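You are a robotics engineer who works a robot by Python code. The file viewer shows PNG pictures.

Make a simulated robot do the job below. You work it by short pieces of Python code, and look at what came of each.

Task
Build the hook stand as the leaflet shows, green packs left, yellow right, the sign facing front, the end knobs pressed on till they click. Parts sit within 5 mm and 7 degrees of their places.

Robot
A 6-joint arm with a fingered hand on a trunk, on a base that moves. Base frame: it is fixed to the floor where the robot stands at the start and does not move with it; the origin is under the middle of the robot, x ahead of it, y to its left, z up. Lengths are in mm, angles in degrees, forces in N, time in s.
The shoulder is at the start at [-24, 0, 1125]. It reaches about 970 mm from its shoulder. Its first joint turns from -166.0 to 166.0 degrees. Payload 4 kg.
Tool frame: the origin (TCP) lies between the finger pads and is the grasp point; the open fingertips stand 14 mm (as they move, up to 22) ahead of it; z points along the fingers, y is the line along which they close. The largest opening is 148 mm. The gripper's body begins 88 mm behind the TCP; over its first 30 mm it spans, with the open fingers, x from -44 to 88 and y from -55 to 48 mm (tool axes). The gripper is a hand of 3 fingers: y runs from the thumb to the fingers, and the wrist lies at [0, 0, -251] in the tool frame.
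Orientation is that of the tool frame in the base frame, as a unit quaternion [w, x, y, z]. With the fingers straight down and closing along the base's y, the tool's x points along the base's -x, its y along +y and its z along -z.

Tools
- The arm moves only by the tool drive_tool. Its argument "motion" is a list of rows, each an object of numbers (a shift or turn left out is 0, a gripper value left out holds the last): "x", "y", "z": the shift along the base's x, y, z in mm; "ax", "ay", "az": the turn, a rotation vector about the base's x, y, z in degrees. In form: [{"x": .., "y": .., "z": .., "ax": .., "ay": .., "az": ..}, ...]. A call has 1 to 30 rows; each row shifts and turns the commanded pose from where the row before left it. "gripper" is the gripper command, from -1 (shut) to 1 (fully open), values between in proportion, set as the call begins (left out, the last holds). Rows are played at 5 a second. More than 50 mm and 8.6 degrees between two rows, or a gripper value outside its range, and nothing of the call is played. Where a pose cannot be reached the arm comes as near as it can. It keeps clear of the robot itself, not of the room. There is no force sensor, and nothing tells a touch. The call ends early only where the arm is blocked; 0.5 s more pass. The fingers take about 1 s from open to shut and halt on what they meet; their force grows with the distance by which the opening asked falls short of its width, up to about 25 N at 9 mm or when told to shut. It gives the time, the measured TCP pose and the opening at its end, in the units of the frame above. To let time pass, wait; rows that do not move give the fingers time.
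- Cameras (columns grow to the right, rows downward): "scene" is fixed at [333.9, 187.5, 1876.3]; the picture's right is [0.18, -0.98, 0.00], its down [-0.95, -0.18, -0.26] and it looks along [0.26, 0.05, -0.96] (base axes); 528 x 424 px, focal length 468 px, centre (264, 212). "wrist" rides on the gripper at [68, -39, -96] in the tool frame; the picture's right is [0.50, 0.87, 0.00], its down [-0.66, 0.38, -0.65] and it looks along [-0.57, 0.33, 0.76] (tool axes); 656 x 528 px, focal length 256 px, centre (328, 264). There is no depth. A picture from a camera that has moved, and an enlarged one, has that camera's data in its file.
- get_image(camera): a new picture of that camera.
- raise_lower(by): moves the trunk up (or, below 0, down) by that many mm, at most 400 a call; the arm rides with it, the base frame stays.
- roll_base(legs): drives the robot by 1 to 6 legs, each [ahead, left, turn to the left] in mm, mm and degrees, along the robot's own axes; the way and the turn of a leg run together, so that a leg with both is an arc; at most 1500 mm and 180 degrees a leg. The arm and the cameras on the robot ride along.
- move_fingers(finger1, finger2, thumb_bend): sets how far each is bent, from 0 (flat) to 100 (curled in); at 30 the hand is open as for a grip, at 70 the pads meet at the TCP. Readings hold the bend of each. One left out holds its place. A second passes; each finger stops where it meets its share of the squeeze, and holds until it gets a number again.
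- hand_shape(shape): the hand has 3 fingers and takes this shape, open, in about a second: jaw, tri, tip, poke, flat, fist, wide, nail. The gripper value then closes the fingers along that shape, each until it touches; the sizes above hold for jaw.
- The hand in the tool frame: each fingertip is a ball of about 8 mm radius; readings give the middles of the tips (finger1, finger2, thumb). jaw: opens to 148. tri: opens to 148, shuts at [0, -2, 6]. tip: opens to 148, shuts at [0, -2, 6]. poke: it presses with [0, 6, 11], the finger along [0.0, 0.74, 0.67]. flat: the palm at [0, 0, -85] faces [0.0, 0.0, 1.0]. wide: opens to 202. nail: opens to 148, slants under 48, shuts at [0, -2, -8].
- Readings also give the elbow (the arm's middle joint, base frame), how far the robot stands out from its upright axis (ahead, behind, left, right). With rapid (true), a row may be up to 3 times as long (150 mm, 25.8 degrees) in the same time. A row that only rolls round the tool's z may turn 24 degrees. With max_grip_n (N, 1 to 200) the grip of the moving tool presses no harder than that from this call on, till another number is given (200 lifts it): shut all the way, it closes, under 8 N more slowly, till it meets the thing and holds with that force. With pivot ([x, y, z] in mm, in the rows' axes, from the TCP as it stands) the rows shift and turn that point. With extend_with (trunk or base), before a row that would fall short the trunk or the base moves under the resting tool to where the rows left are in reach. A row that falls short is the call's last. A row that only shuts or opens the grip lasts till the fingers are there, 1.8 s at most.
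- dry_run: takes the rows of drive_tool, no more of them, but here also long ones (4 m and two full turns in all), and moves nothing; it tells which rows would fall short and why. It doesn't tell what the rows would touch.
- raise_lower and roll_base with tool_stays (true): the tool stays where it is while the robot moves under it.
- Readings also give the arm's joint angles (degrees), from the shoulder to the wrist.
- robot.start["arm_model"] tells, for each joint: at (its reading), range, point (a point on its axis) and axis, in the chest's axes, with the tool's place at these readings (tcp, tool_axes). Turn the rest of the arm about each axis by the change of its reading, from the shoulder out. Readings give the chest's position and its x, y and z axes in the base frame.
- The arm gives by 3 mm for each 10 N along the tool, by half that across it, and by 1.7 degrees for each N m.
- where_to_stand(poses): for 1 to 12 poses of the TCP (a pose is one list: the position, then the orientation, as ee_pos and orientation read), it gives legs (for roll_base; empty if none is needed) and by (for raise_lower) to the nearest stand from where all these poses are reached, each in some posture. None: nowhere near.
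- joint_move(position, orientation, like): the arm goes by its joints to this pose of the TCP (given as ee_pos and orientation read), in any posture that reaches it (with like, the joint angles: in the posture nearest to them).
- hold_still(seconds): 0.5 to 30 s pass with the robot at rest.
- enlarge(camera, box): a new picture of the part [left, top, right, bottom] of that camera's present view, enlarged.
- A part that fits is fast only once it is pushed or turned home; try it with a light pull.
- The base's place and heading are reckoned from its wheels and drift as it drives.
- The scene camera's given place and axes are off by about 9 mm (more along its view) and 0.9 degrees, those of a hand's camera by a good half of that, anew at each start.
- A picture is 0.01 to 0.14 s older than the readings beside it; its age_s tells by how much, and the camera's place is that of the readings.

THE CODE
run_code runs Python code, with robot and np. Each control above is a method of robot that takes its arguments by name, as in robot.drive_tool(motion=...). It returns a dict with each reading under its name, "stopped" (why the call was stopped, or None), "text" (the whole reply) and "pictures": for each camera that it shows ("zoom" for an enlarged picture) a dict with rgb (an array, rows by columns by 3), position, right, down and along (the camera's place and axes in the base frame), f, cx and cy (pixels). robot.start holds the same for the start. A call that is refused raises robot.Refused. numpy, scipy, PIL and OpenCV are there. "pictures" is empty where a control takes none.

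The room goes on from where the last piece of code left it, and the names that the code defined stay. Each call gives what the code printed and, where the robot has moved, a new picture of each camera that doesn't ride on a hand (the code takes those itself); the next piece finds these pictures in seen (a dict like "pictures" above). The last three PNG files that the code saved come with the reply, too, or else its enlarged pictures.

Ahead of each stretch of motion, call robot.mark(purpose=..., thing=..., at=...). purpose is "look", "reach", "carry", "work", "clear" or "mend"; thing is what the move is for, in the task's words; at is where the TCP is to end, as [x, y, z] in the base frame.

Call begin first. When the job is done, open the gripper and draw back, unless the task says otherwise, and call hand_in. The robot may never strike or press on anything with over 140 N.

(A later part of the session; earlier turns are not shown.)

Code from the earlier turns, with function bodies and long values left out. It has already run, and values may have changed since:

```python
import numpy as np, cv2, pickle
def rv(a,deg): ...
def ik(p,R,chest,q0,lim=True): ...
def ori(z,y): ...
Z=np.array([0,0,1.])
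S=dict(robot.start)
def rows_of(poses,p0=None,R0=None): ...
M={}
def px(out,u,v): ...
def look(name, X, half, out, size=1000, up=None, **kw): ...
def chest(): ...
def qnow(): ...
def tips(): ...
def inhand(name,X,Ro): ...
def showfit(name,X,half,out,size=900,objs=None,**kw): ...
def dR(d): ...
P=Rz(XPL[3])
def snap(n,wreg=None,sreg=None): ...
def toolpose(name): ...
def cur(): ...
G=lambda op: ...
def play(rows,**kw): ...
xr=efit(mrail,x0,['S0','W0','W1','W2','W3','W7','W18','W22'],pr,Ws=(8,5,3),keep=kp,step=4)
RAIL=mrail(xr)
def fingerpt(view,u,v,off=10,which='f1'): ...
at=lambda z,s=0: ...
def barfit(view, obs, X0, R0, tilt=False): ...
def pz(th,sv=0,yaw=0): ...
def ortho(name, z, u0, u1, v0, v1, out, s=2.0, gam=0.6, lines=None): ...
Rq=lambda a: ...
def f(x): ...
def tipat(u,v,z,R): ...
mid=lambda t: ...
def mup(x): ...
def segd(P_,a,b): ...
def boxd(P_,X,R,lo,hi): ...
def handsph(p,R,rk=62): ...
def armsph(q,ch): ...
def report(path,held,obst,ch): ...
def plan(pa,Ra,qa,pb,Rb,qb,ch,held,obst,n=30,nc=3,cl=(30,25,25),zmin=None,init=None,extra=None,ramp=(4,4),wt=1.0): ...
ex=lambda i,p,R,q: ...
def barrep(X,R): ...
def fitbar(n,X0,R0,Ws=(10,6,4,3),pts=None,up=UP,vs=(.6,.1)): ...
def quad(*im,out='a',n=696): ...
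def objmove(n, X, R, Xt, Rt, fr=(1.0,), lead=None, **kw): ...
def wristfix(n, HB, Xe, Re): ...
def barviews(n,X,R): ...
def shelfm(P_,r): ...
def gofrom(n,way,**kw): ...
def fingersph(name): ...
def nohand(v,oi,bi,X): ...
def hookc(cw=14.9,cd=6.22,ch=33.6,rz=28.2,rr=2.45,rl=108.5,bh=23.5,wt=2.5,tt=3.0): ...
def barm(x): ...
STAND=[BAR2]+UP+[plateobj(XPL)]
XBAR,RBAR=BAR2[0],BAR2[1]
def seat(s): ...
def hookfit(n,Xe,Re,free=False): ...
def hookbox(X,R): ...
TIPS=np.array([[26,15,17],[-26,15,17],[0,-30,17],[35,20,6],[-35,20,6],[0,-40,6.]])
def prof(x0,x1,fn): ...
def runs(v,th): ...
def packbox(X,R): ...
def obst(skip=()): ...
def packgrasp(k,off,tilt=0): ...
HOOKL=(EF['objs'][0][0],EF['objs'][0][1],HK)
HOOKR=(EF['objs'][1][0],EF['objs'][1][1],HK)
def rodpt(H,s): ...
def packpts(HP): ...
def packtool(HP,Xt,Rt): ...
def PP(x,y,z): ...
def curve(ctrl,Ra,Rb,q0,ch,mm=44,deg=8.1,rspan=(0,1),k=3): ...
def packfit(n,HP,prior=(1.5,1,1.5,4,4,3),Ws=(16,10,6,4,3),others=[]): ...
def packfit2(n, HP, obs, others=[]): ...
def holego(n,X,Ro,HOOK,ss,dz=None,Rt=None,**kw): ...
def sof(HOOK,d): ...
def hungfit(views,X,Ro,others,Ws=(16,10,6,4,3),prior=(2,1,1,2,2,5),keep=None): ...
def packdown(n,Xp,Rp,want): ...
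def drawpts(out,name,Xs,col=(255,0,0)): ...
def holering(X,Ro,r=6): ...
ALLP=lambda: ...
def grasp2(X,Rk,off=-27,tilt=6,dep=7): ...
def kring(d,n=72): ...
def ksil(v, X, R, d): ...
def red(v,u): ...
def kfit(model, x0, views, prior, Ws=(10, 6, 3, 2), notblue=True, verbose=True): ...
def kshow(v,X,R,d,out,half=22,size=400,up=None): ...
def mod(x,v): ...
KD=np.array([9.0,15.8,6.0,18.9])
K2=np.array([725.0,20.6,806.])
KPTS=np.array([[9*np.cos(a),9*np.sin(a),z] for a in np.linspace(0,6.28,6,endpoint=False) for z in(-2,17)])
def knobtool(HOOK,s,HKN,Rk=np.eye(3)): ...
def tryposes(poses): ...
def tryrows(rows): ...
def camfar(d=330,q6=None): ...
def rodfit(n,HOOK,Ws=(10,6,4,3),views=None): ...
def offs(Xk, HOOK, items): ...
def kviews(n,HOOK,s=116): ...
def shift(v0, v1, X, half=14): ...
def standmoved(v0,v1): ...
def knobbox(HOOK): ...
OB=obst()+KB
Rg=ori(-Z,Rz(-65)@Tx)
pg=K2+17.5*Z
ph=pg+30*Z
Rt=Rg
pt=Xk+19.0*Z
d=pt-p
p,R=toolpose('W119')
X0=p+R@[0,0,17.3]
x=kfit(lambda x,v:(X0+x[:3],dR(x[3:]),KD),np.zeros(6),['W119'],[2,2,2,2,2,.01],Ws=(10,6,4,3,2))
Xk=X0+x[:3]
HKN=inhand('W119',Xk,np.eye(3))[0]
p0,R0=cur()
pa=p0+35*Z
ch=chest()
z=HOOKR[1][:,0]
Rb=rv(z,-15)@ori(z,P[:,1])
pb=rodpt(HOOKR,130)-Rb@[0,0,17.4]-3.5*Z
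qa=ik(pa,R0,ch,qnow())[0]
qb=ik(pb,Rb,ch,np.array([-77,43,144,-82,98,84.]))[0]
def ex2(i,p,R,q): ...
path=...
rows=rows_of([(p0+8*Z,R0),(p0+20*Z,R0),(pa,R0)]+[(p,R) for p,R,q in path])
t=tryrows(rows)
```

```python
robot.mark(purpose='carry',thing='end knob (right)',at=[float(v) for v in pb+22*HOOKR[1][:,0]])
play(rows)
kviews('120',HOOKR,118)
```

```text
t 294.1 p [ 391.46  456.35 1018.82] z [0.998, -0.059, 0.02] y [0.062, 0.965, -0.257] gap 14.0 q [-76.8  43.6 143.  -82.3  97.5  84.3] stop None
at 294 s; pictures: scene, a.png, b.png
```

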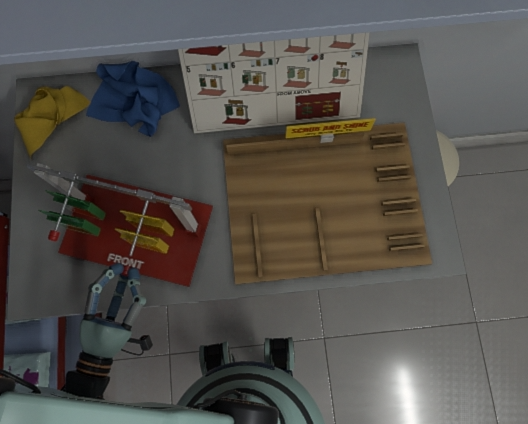

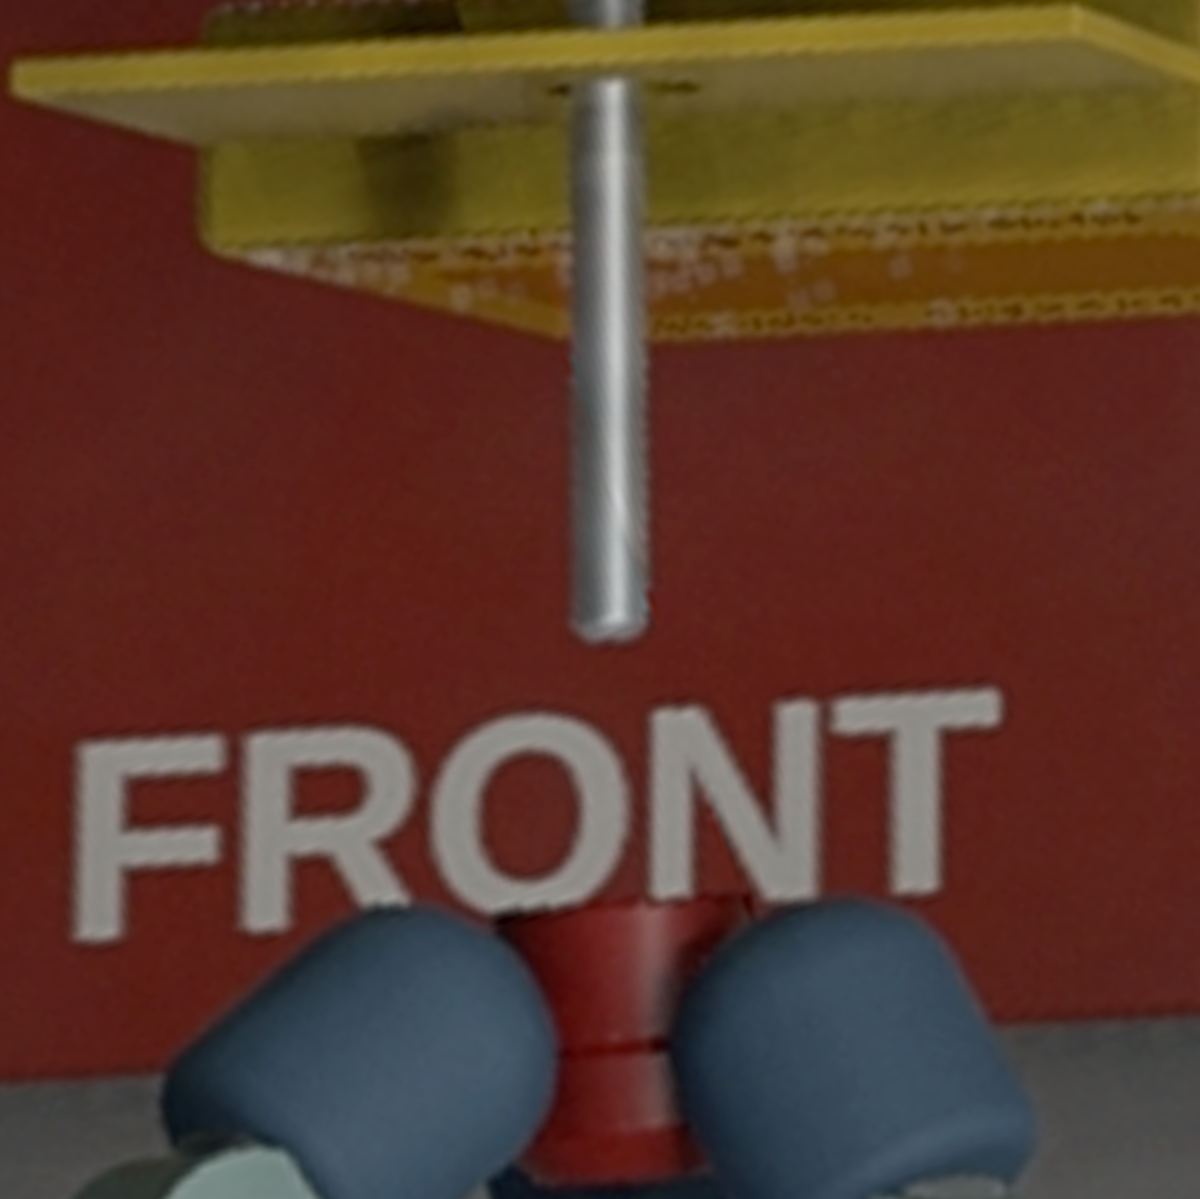

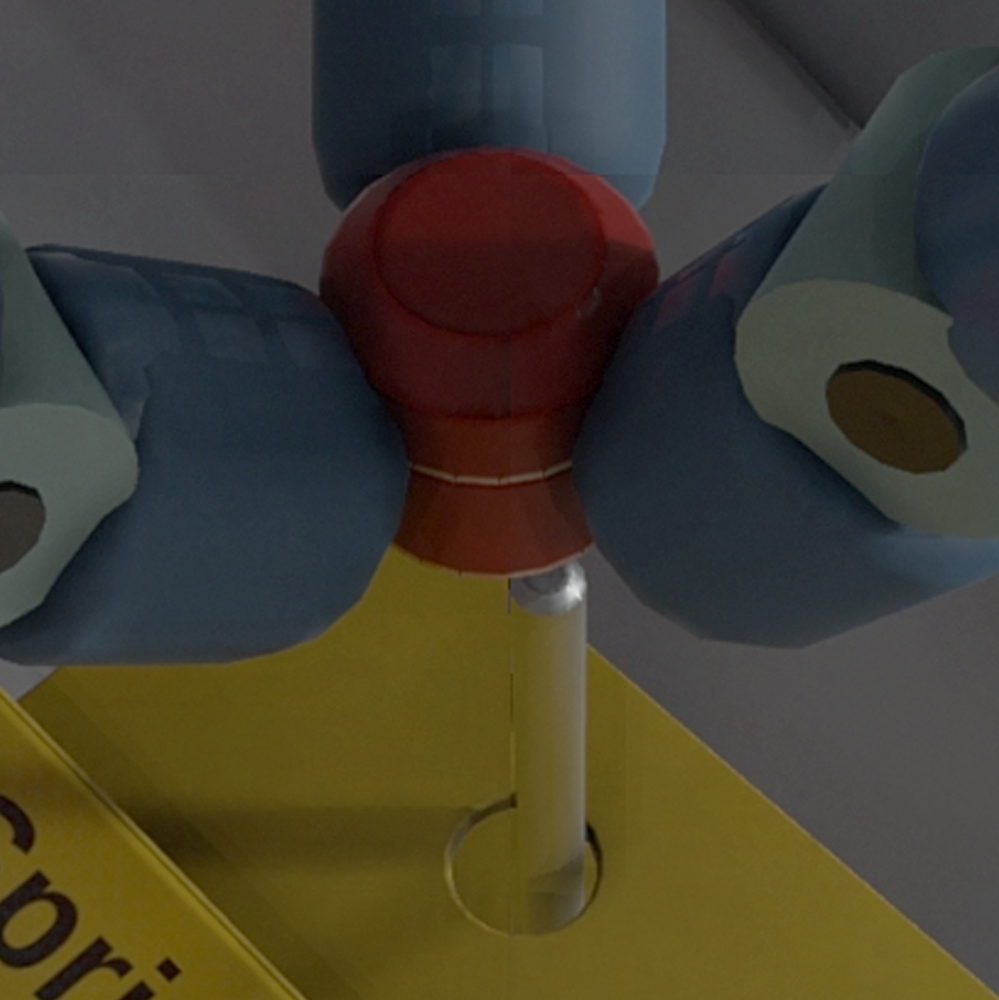

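```python
p,R=toolpose('W120'); Xk=p+R@[.3,0,17.3]
dlt=offs(Xk,HOOKR,[(px('a',608,120),px('a',610,625),px('a',618,905)),(px('b',547,590),px('b',552,880),px('b',491,458))]); print(dlt)
RH=HOOKR[1]; d=RH@[15,-dlt[0],-dlt[1]]
play([dict(x=d[0]*.55,y=d[1]*.6,z=d[2]*.7),dict(x=d[0]*.45,y=d[1]*.4,z=d[2]*.3)])
kviews('121',HOOKR)
```

```text
S120 off mm -0.47 along [0.95 0.3 ] model-knob -1.41
W120 off mm 3.12 along [ 0.69 -0.72] model-knob -0.31
[ 0.67 -3.69]
t 294.8 p [ 405.55  455.31 1025.29] z [0.998, -0.059, 0.019] y [0.062, 0.965, -0.256] gap 14.1 q [-73.9  42.  143.7 -85.3  97.9  83.6] stop None
at 295 s; pictures: scene, a.png, b.png
```

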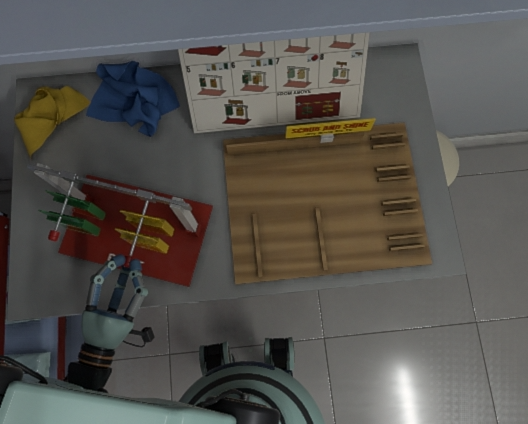

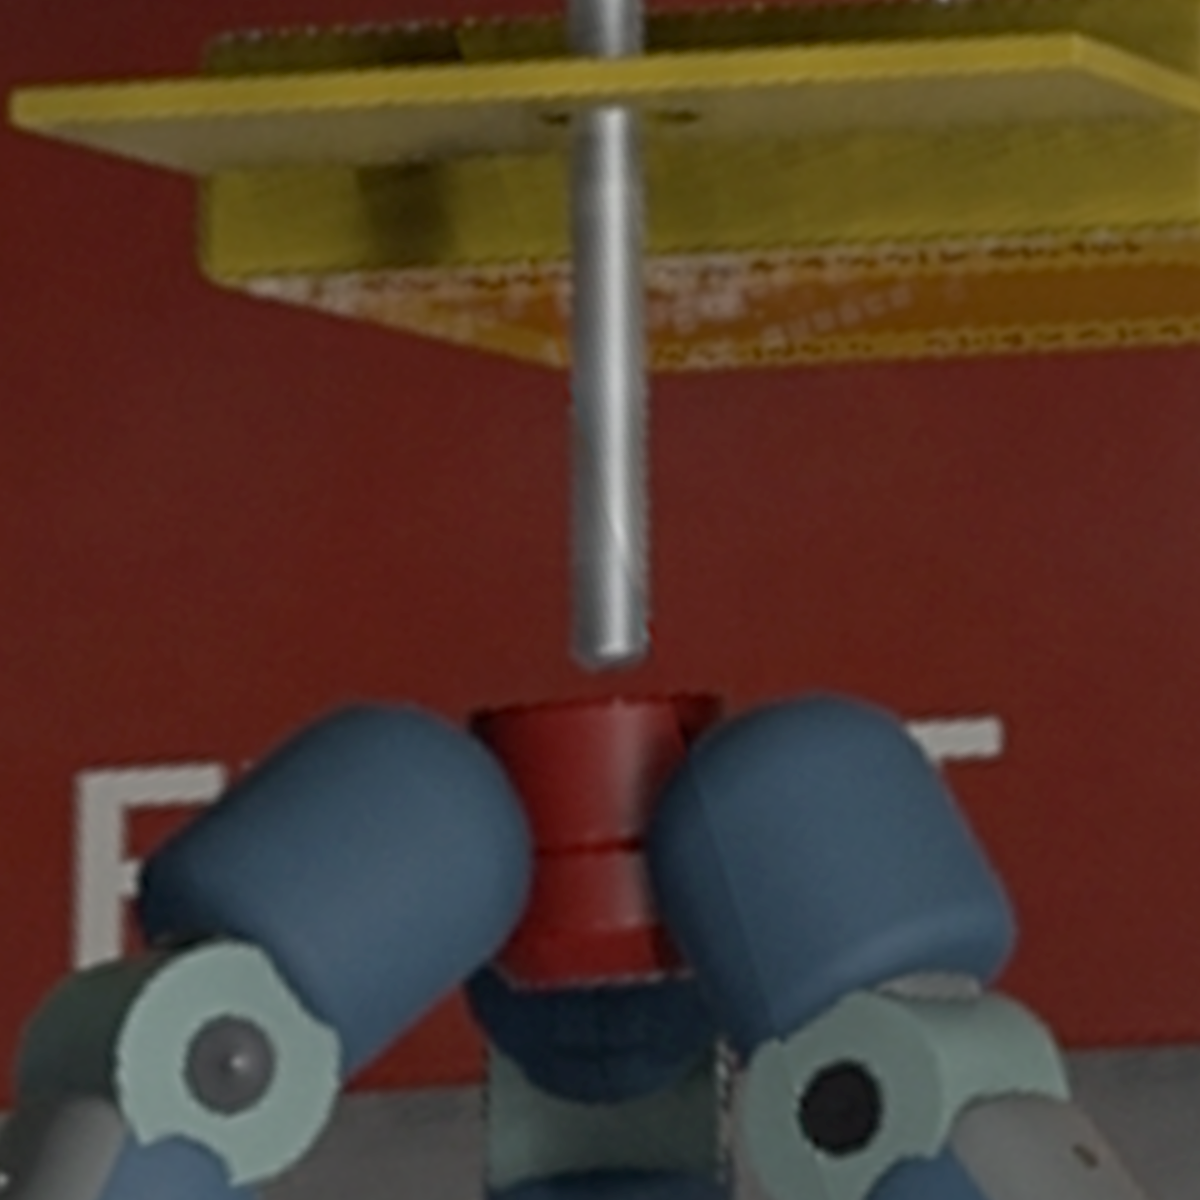

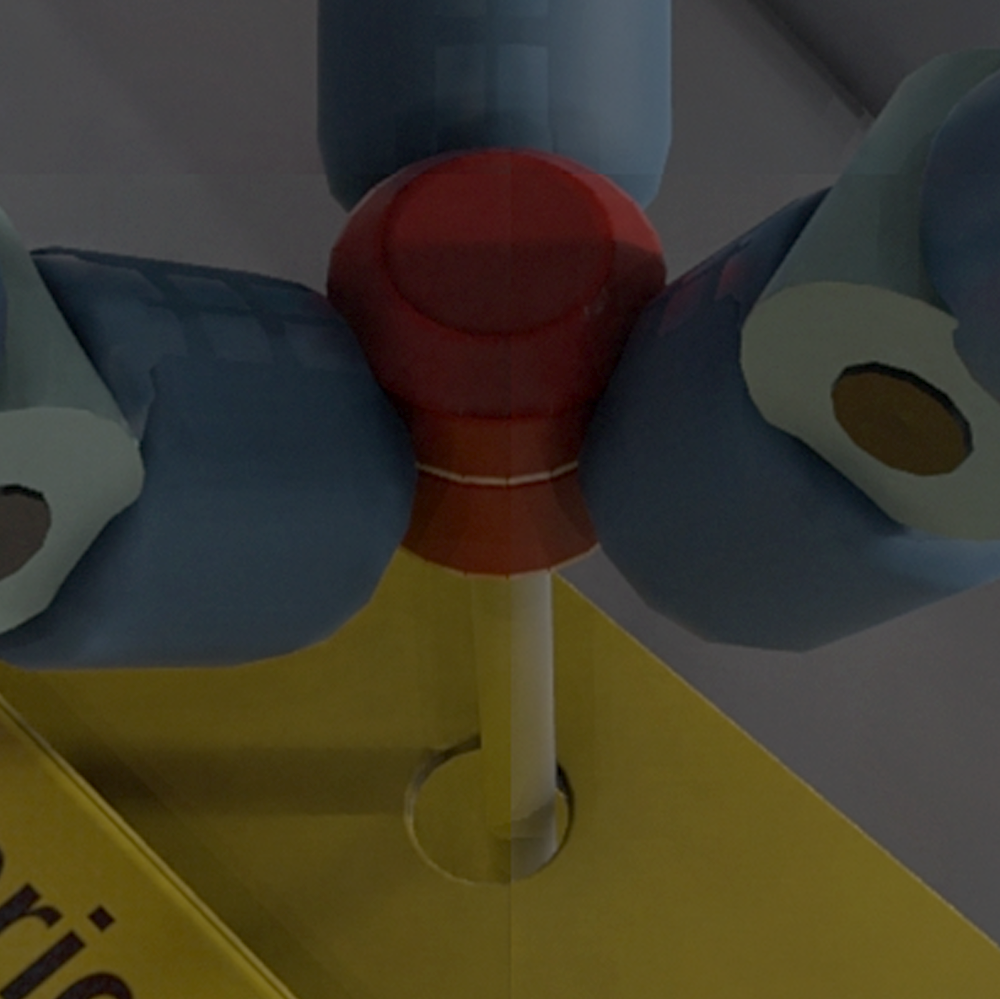

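```python
p,R=toolpose('W121'); Xk=p+R@[.3,0,17.3]
dlt=offs(Xk,HOOKR,[(px('a',608,150),px('a',610,650),px('a',590,703)),(px('b',512,580),px('b',521,830),px('b',497,460))]); print(dlt)
d=RH@[.8,-dlt[0],-dlt[1]]
play([dict(x=d[0],y=d[1],z=d[2])])
kviews('122',HOOKR)
```

```text
S121 off mm 1.37 along [0.95 0.3 ] model-knob -1.7
W121 off mm 0.62 along [ 0.68 -0.73] model-knob -0.02
[1.32 0.38]
t 295.2 p [ 405.29  454.28 1023.95] z [0.998, -0.06, 0.019] y [0.063, 0.965, -0.255] gap 14.1 q [-73.9  42.3 143.9 -85.3  97.9  83.9] stop None
at 295 s; pictures: scene, a.png, b.png
```

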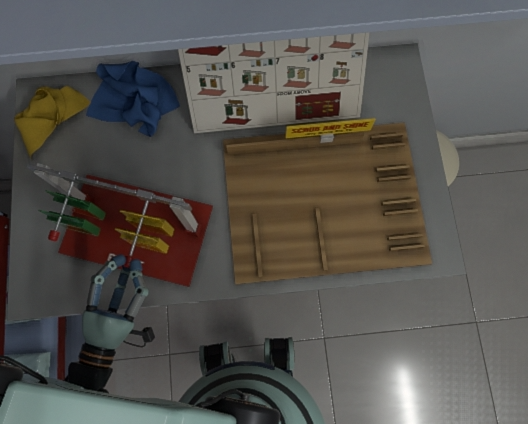

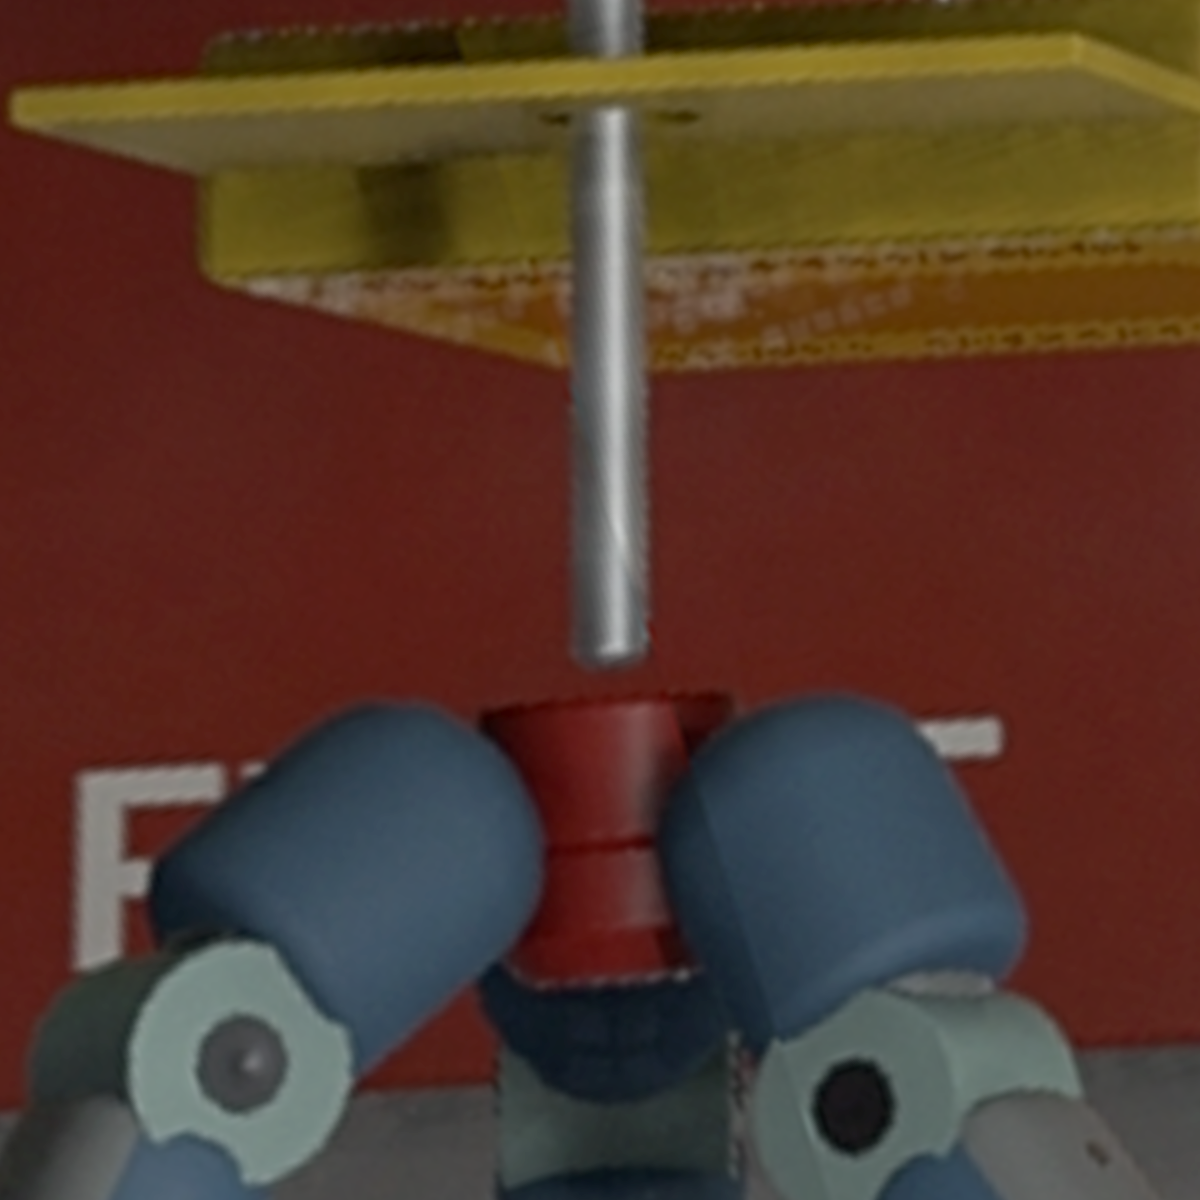

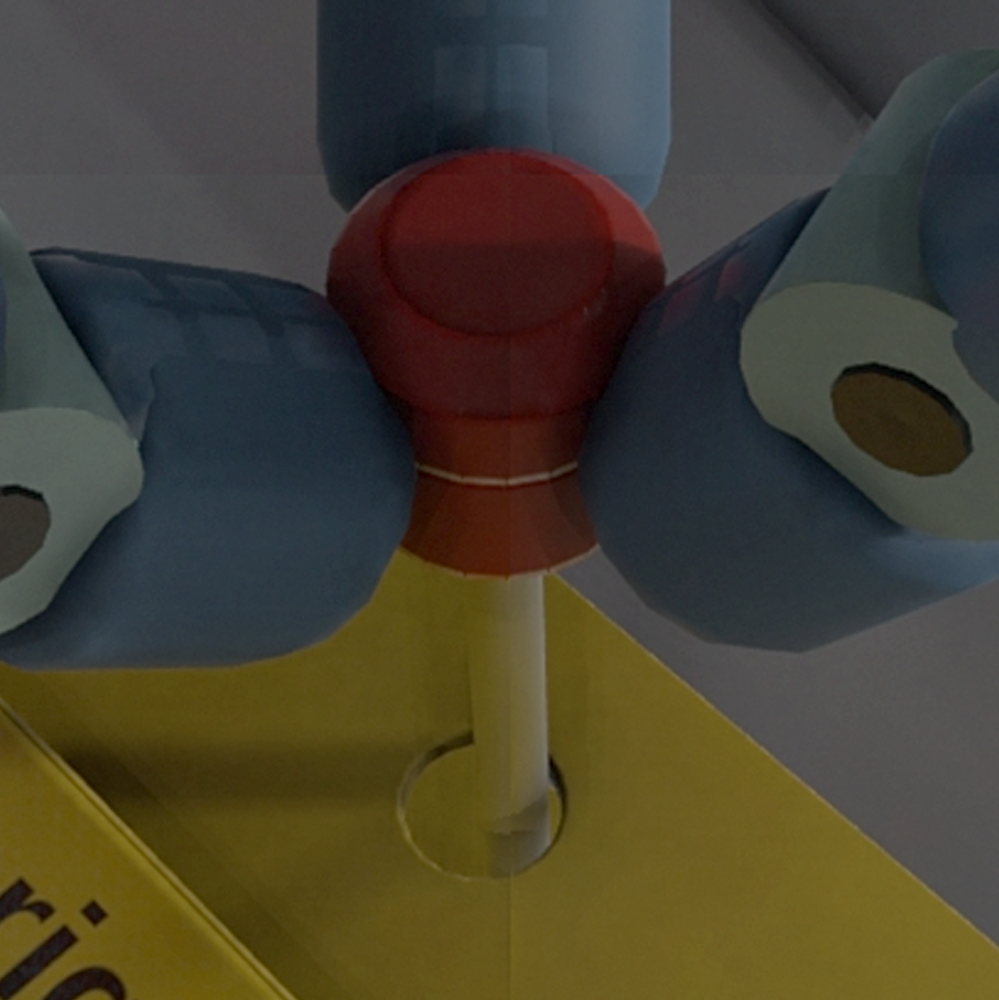

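```python
robot.mark(purpose='work',thing='end knob (right)',at=[float(v) for v in cur()[0]+RH@[15,0,0]])
d=RH@[9,-.35,-.15]
play([dict(x=d[0]/3,y=d[1]/3,z=d[2]/3)]*3)
def standmoved(v0,v1):
    for nm,X in [('clipL',HOOKL[0]+12*P[:,1]),('clipR',HOOKR[0]-12*P[:,1]),('topL',XBAR+128*P[:,1]),('topR',XBAR-128*P[:,1]),('corner',PP(-130,-160,807.8)),('knobL',rodpt(HOOKL,120))]:
        print(nm,*shift(v0,v1,X),end=' | ')
    print()
kviews('123',HOOKR); standmoved('S122','S123')
```

```text
t 296.2 p [ 416.68  452.49 1022.34] z [0.998, -0.058, 0.019] y [0.061, 0.965, -0.255] gap 14.1 q [-71.9  42.  144.2 -87.3  98.1  84. ] stop None
clipL [-0.59 -0.67] 0.96 | clipR [-0.11 -0.77] 0.99 | topL [-0.7  -0.86] 0.97 | topR [ 0.03 -0.72] 0.99 | corner [-0. -0.] 1.0 | knobL [-0.56 -1.25] 0.99 |
at 296 s; pictures: scene, a.png, b.png
```

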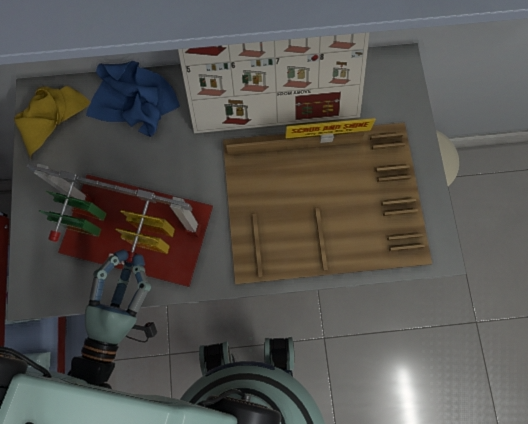

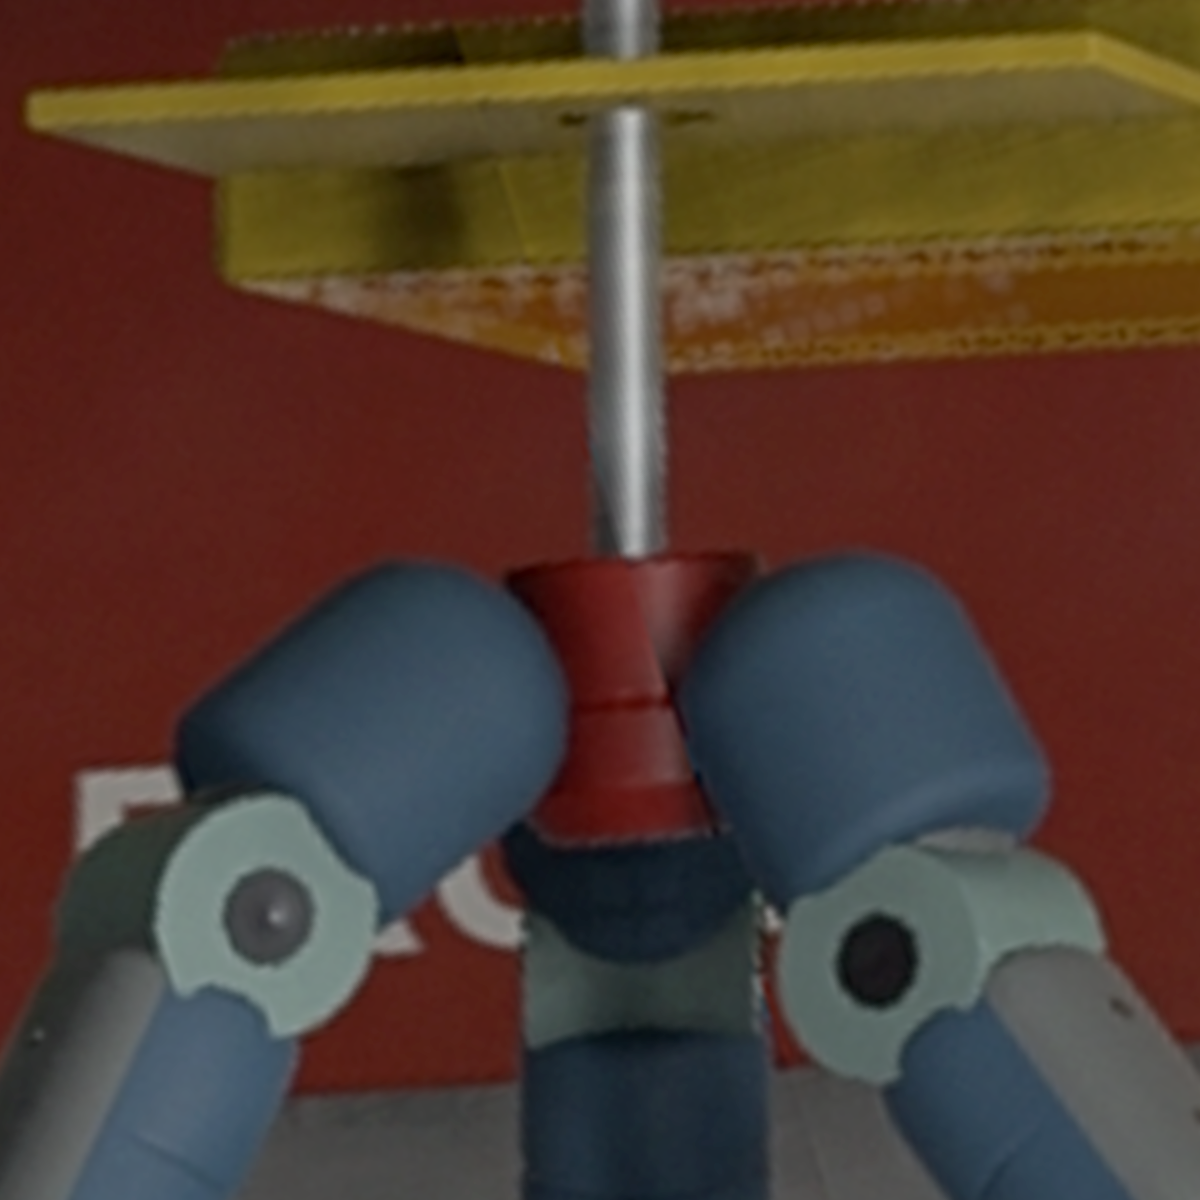

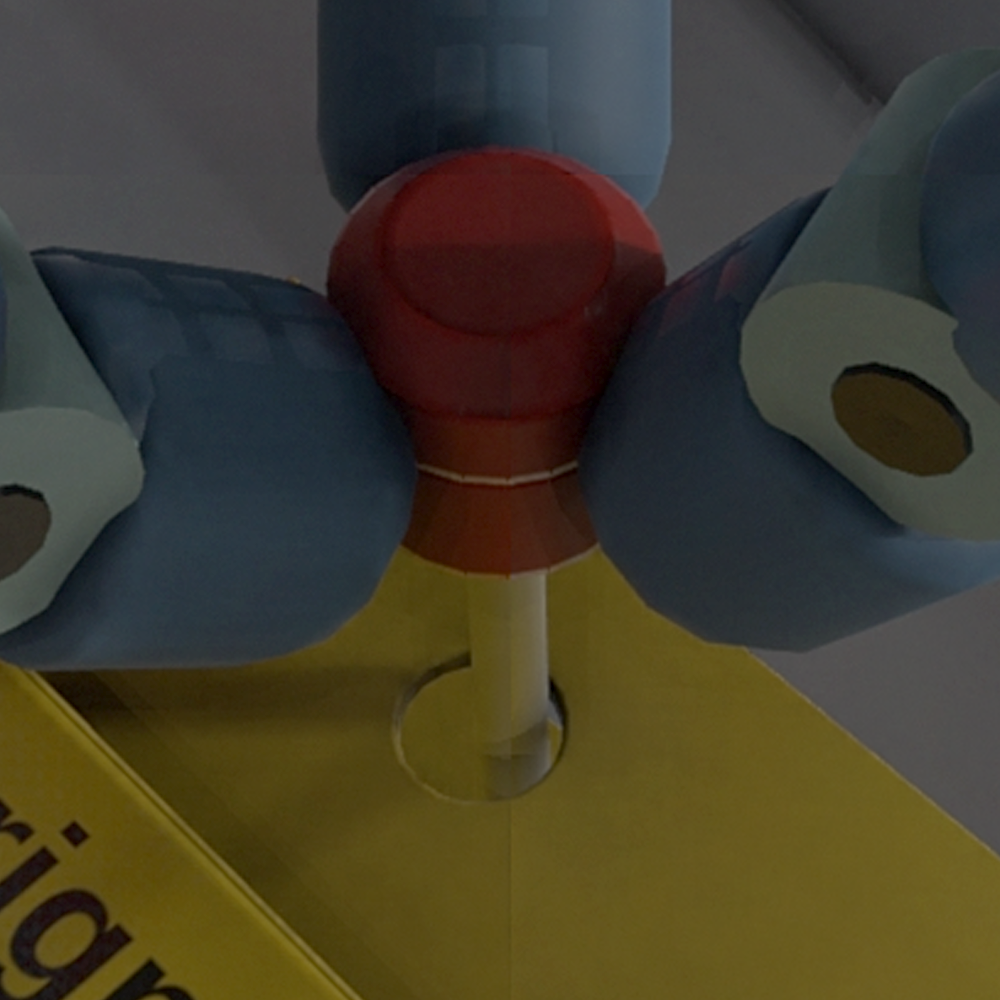

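```python
ds=[RH@[3,.8,.4],RH@[3,.4,.4],RH@[3,0,.3],RH@[2.3,0,0]]
play([dict(x=d[0],y=d[1],z=d[2]) for d in ds])
kviews('124',HOOKR); standmoved('S122','S124'); print('knob',shift('S123','S124',rodpt(HOOKR,112),26),'finger',shift('S123','S124',rodpt(HOOKR,130)+P[:,1]*-22+10*Z,22))
```

```text
t 297.4 p [ 422.23  455.34 1025.89] z [0.998, -0.059, 0.019] y [0.062, 0.965, -0.255] gap 15.1 q [-70.2  41.2 144.2 -89.   98.2  83.2] stop None
clipL [3.62 0.17] 0.95 | clipR [4.18 0.17] 0.95 | topL [ 3.38 -0.04] 0.98 | topR [4.18 0.12] 0.99 | corner [-0. -0.] 1.0 | knobL [3.32 0.82] 0.99 | 
knob (array([7.12, 1.82]), 0.96) finger (array([7.63, 2.27]), 0.97)
at 297 s; pictures: scene, a.png, b.png
```

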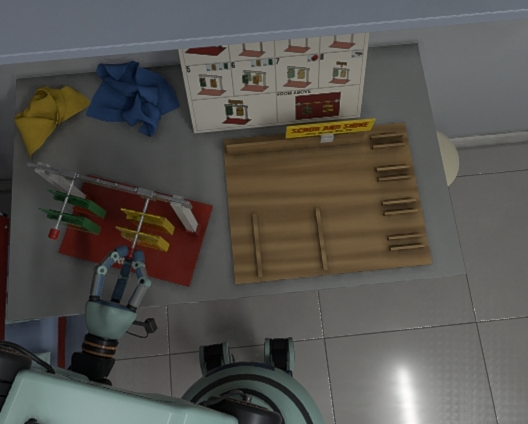

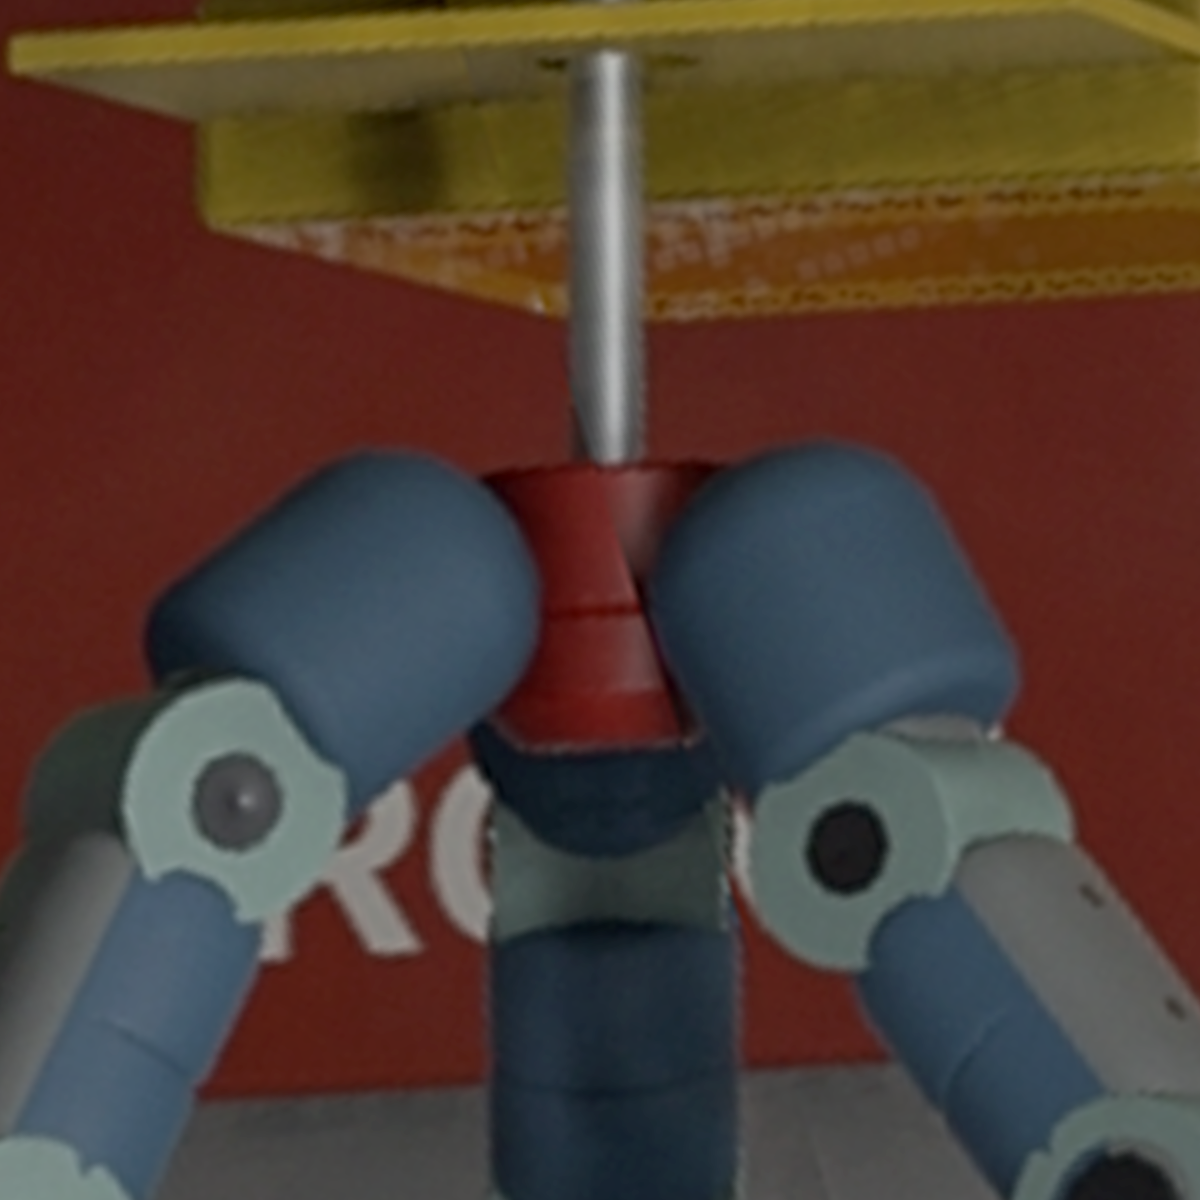

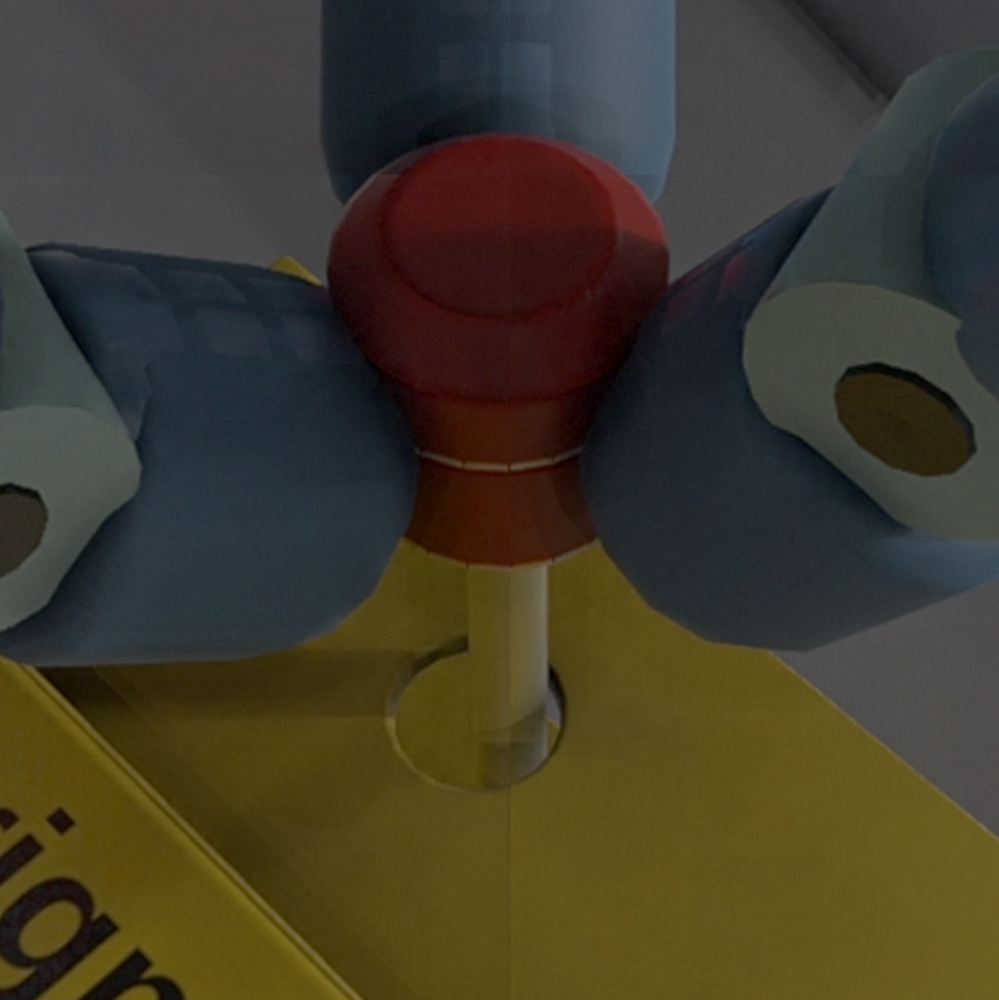

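```python
ds=[RH@[-4,0,-.3],RH@[-4,0,-.4],RH@[-3.3,0,-.4],RH@[-2.2,0,-.3]]
play([dict(x=d[0],y=d[1],z=d[2]) for d in ds])
kviews('125',HOOKR); standmoved('S122','S125')
```

```text
t 298.7 p [ 414.59  454.67 1024.13] z [0.998, -0.059, 0.019] y [0.062, 0.965, -0.255] gap 14.9 q [-72.2  42.1 144.  -87.   98.1  83.8] stop None
clipL [-3.52  0.02] 0.94 | clipR [-3.45 -0.08] 0.99 | topL [-3.27  0.23] 0.97 | topR [-3.45 -0.04] 0.99 | corner [-0. -0.] 1.0 | knobL [-3.06 -0.72] 0.99 |
at 299 s; pictures: scene, a.png, b.png
```

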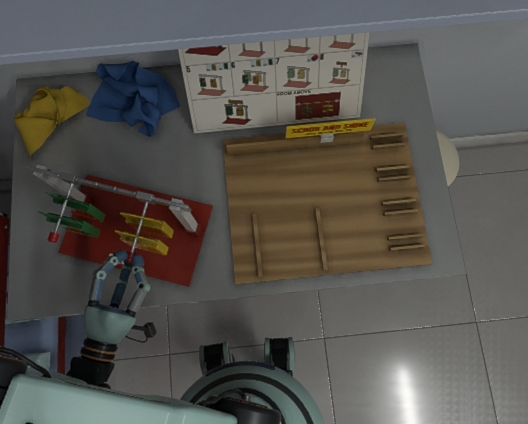

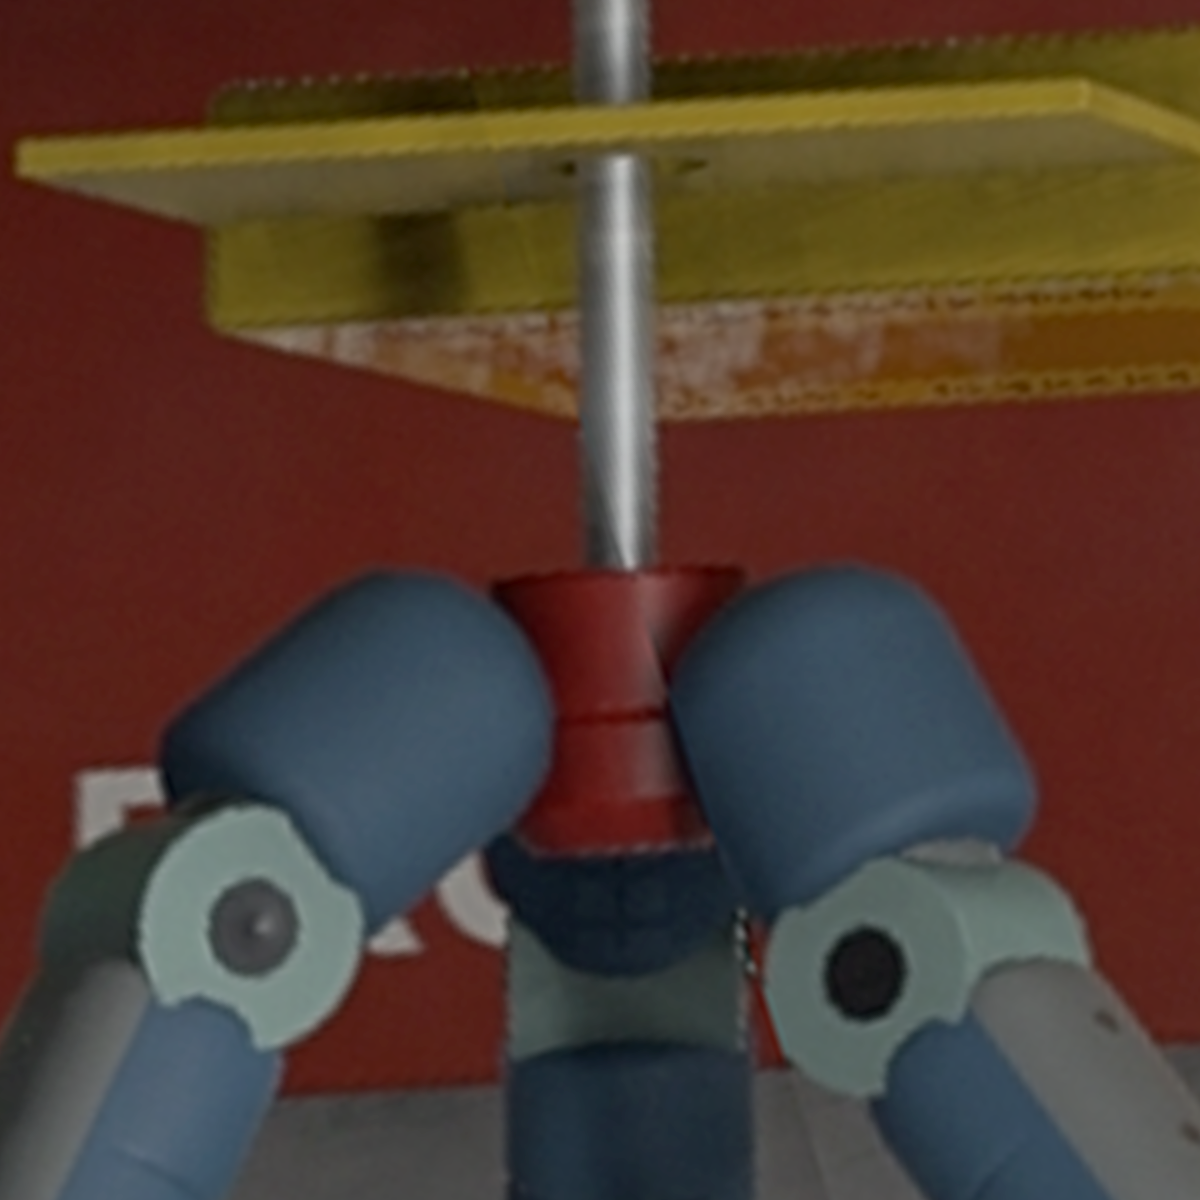

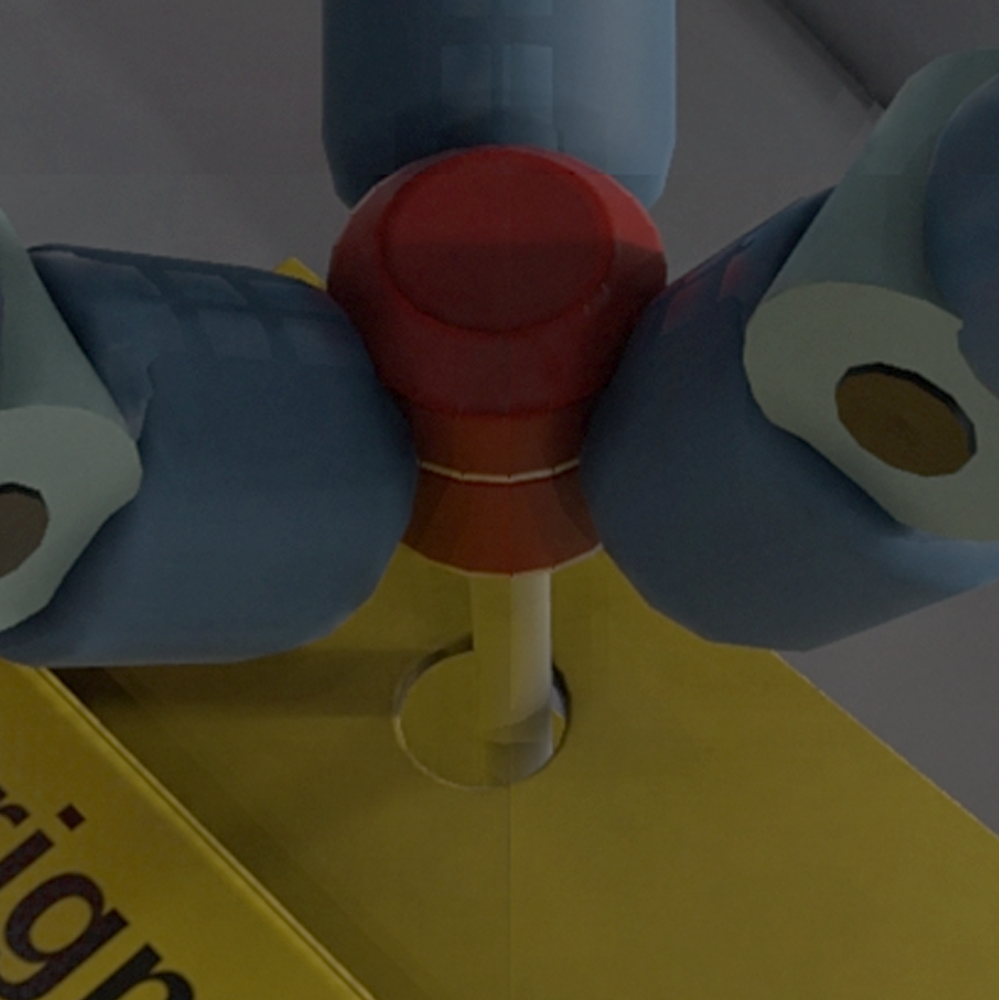

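```python
d=RH@[4.8,.2,.6]
play([dict(x=d[0]/2,y=d[1]/2,z=d[2]/2)]*2)
p,R=cur(); robot.mark(purpose='clear',thing='end knob (right)',at=[float(v) for v in p-30*RH[:,0]])
play([{},{}],gripper=G(38),max_grip_n=200)
d=-RH[:,0]
play([dict(x=d[0]*s,y=d[1]*s,z=d[2]*s) for s in(6,11,13)])
snap('126',sreg=[0,90,400,300]); standmoved('S122','S126')
look('S126',rodpt(HOOKR,110),42,'a',900,up=HOOKR[1][:,0],gam=0.8); p,R=toolpose('W126'); look('W126',p+R@[0,0,50],40,'b',700,gam=0.7)
print(RAIL[1]); print(xr[11:18]); print(RAIL[0]); print(STAND[0])
```

```text
t 299.6 p [ 418.97  454.87 1025.48] z [0.998, -0.059, 0.02] y [0.063, 0.965, -0.256] gap 15.0 q [-71.4  41.7 144.  -87.8  98.1  83.5] stop None
t 300.9 p [ 419.07  454.94 1025.51] z [0.998, -0.059, 0.02] y [0.062, 0.965, -0.256] gap 38.1 q [-71.4  41.7 144.  -87.8  98.1  83.5] stop None
t 301.9 p [ 387.79  455.71 1023.32] z [0.998, -0.058, 0.019] y [0.061, 0.965, -0.256] gap 38.0 q [-77.5  42.8 143.5 -81.8  97.4  84. ] stop None
clipL [-0. -0.] 0.98 | clipR [-0.17  0.09] 0.99 | topL [-0.14 -0.05] 0.99 | topR [-0.14 -0.04] 0.99 | corner [-0. -0.] 1.0 | knobL [-0.13 -0.05] 1.0 | 
(array([810.16, 121.87, 860.07]), array([[ 0.96, -0.29,  0.  ],
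       [ 0.29,  0.96,  0.  ],
       [-0.  ,  0.  ,  1.  ]]), [([np.float64(-2.3464164114333355), np.float64(-100.35469742704258), np.float64(13.788123405952458)], [np.float64(2.3464164114333355), np.float64(100.35469742704258), np.float64(69.12187136978982)], 1.0), ([np.float64(-6.214654044827322), np.float64(-14.938822392779858), np.float64(-23.929540273571476)], [np.float64(6.214654044827322), np.float64(14.938822392779858), 0], 0.7), ([-2, -12, -1], [2, 12, np.float64(14.788123405952458)], 0.5)])
[100.35   2.35  55.33  13.79  14.94   6.21  23.93]
(array([810.17, 122.17, 856.17]), array([[ 0.96, -0.29,  0.  ],
       [ 0.29,  0.96,  0.  ],
       [ 0.  ,  0.  ,  1.  ]]), [([np.float64(-2.831854450650902), np.float64(-90.61603880631192), -50], [np.float64(2.831854450650902), np.float64(225.1875543539693), 0], 0.6)])
(array([ 542.74,  524.44, 1053.58]), array([[-0.06,  1.  ,  0.  ],
       [-1.  , -0.06,  0.  ],
       [ 0.  , -0.  ,  1.  ]]), [([np.float64(-160.0808812041691), np.float64(-3.01199260092347), np.float64(-24.1338598827588)], [np.float64(160.0808812041691), np.float64(3.01199260092347), 0], 0.8), ([np.float64(-160.0808812041691), np.float64(-3.01199260092347), np.float64(-35.96436302987108)], [np.float64(-147.0124185118196), np.float64(3.01199260092347), np.float64(-23.1338598827588)], 0.8), ([np.float64(147.0124185118196), np.float64(-3.01199260092347), np.float64(-35.96436302987108)], [np.float64(160.0808812041691), np.float64(3.01199260092347), np.float64(-23.1338598827588)], 0.8), ([np.float64(-20.182400266379), np.float64(-3.01199260092347), -1], [np.float64(-16.38721064950535), np.float64(3.01199260092347), np.float64(3.9555394893819216)], 0.7), ([np.float64(16.38721064950535), np.float64(-3.01199260092347), -1], [np.float64(20.182400266379), np.float64(3.01199260092347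), np.float64(3.9555394893819216)], 0.7), ([np.float64(-59.3227566631561), np.float64(-3.01199260092347), -1], [np.float64(-55.527567046282456), np.float64(3.01199260092347), np.float64(3.9555394893819216)], 0.7), ([np.float64(55.527567046282456), np.float64(-3.01199260092347), -1], [np.float64(59.3227566631561), np.float64(3.01199260092347), np.float64(3.9555394893819216)], 0.7), ([np.float64(-95.46906859602207), np.float64(-3.01199260092347), -1], [np.float64(-91.67387897914843), np.float64(3.01199260092347), np.float64(3.9555394893819216)], 0.7), ([np.float64(91.67387897914843), np.float64(-3.01199260092347), -1], [np.float64(95.46906859602207), np.float64(3.01199260092347), np.float64(3.9555394893819216)], 0.7)])
at 302 s; pictures: scene, a.png, b.png
```

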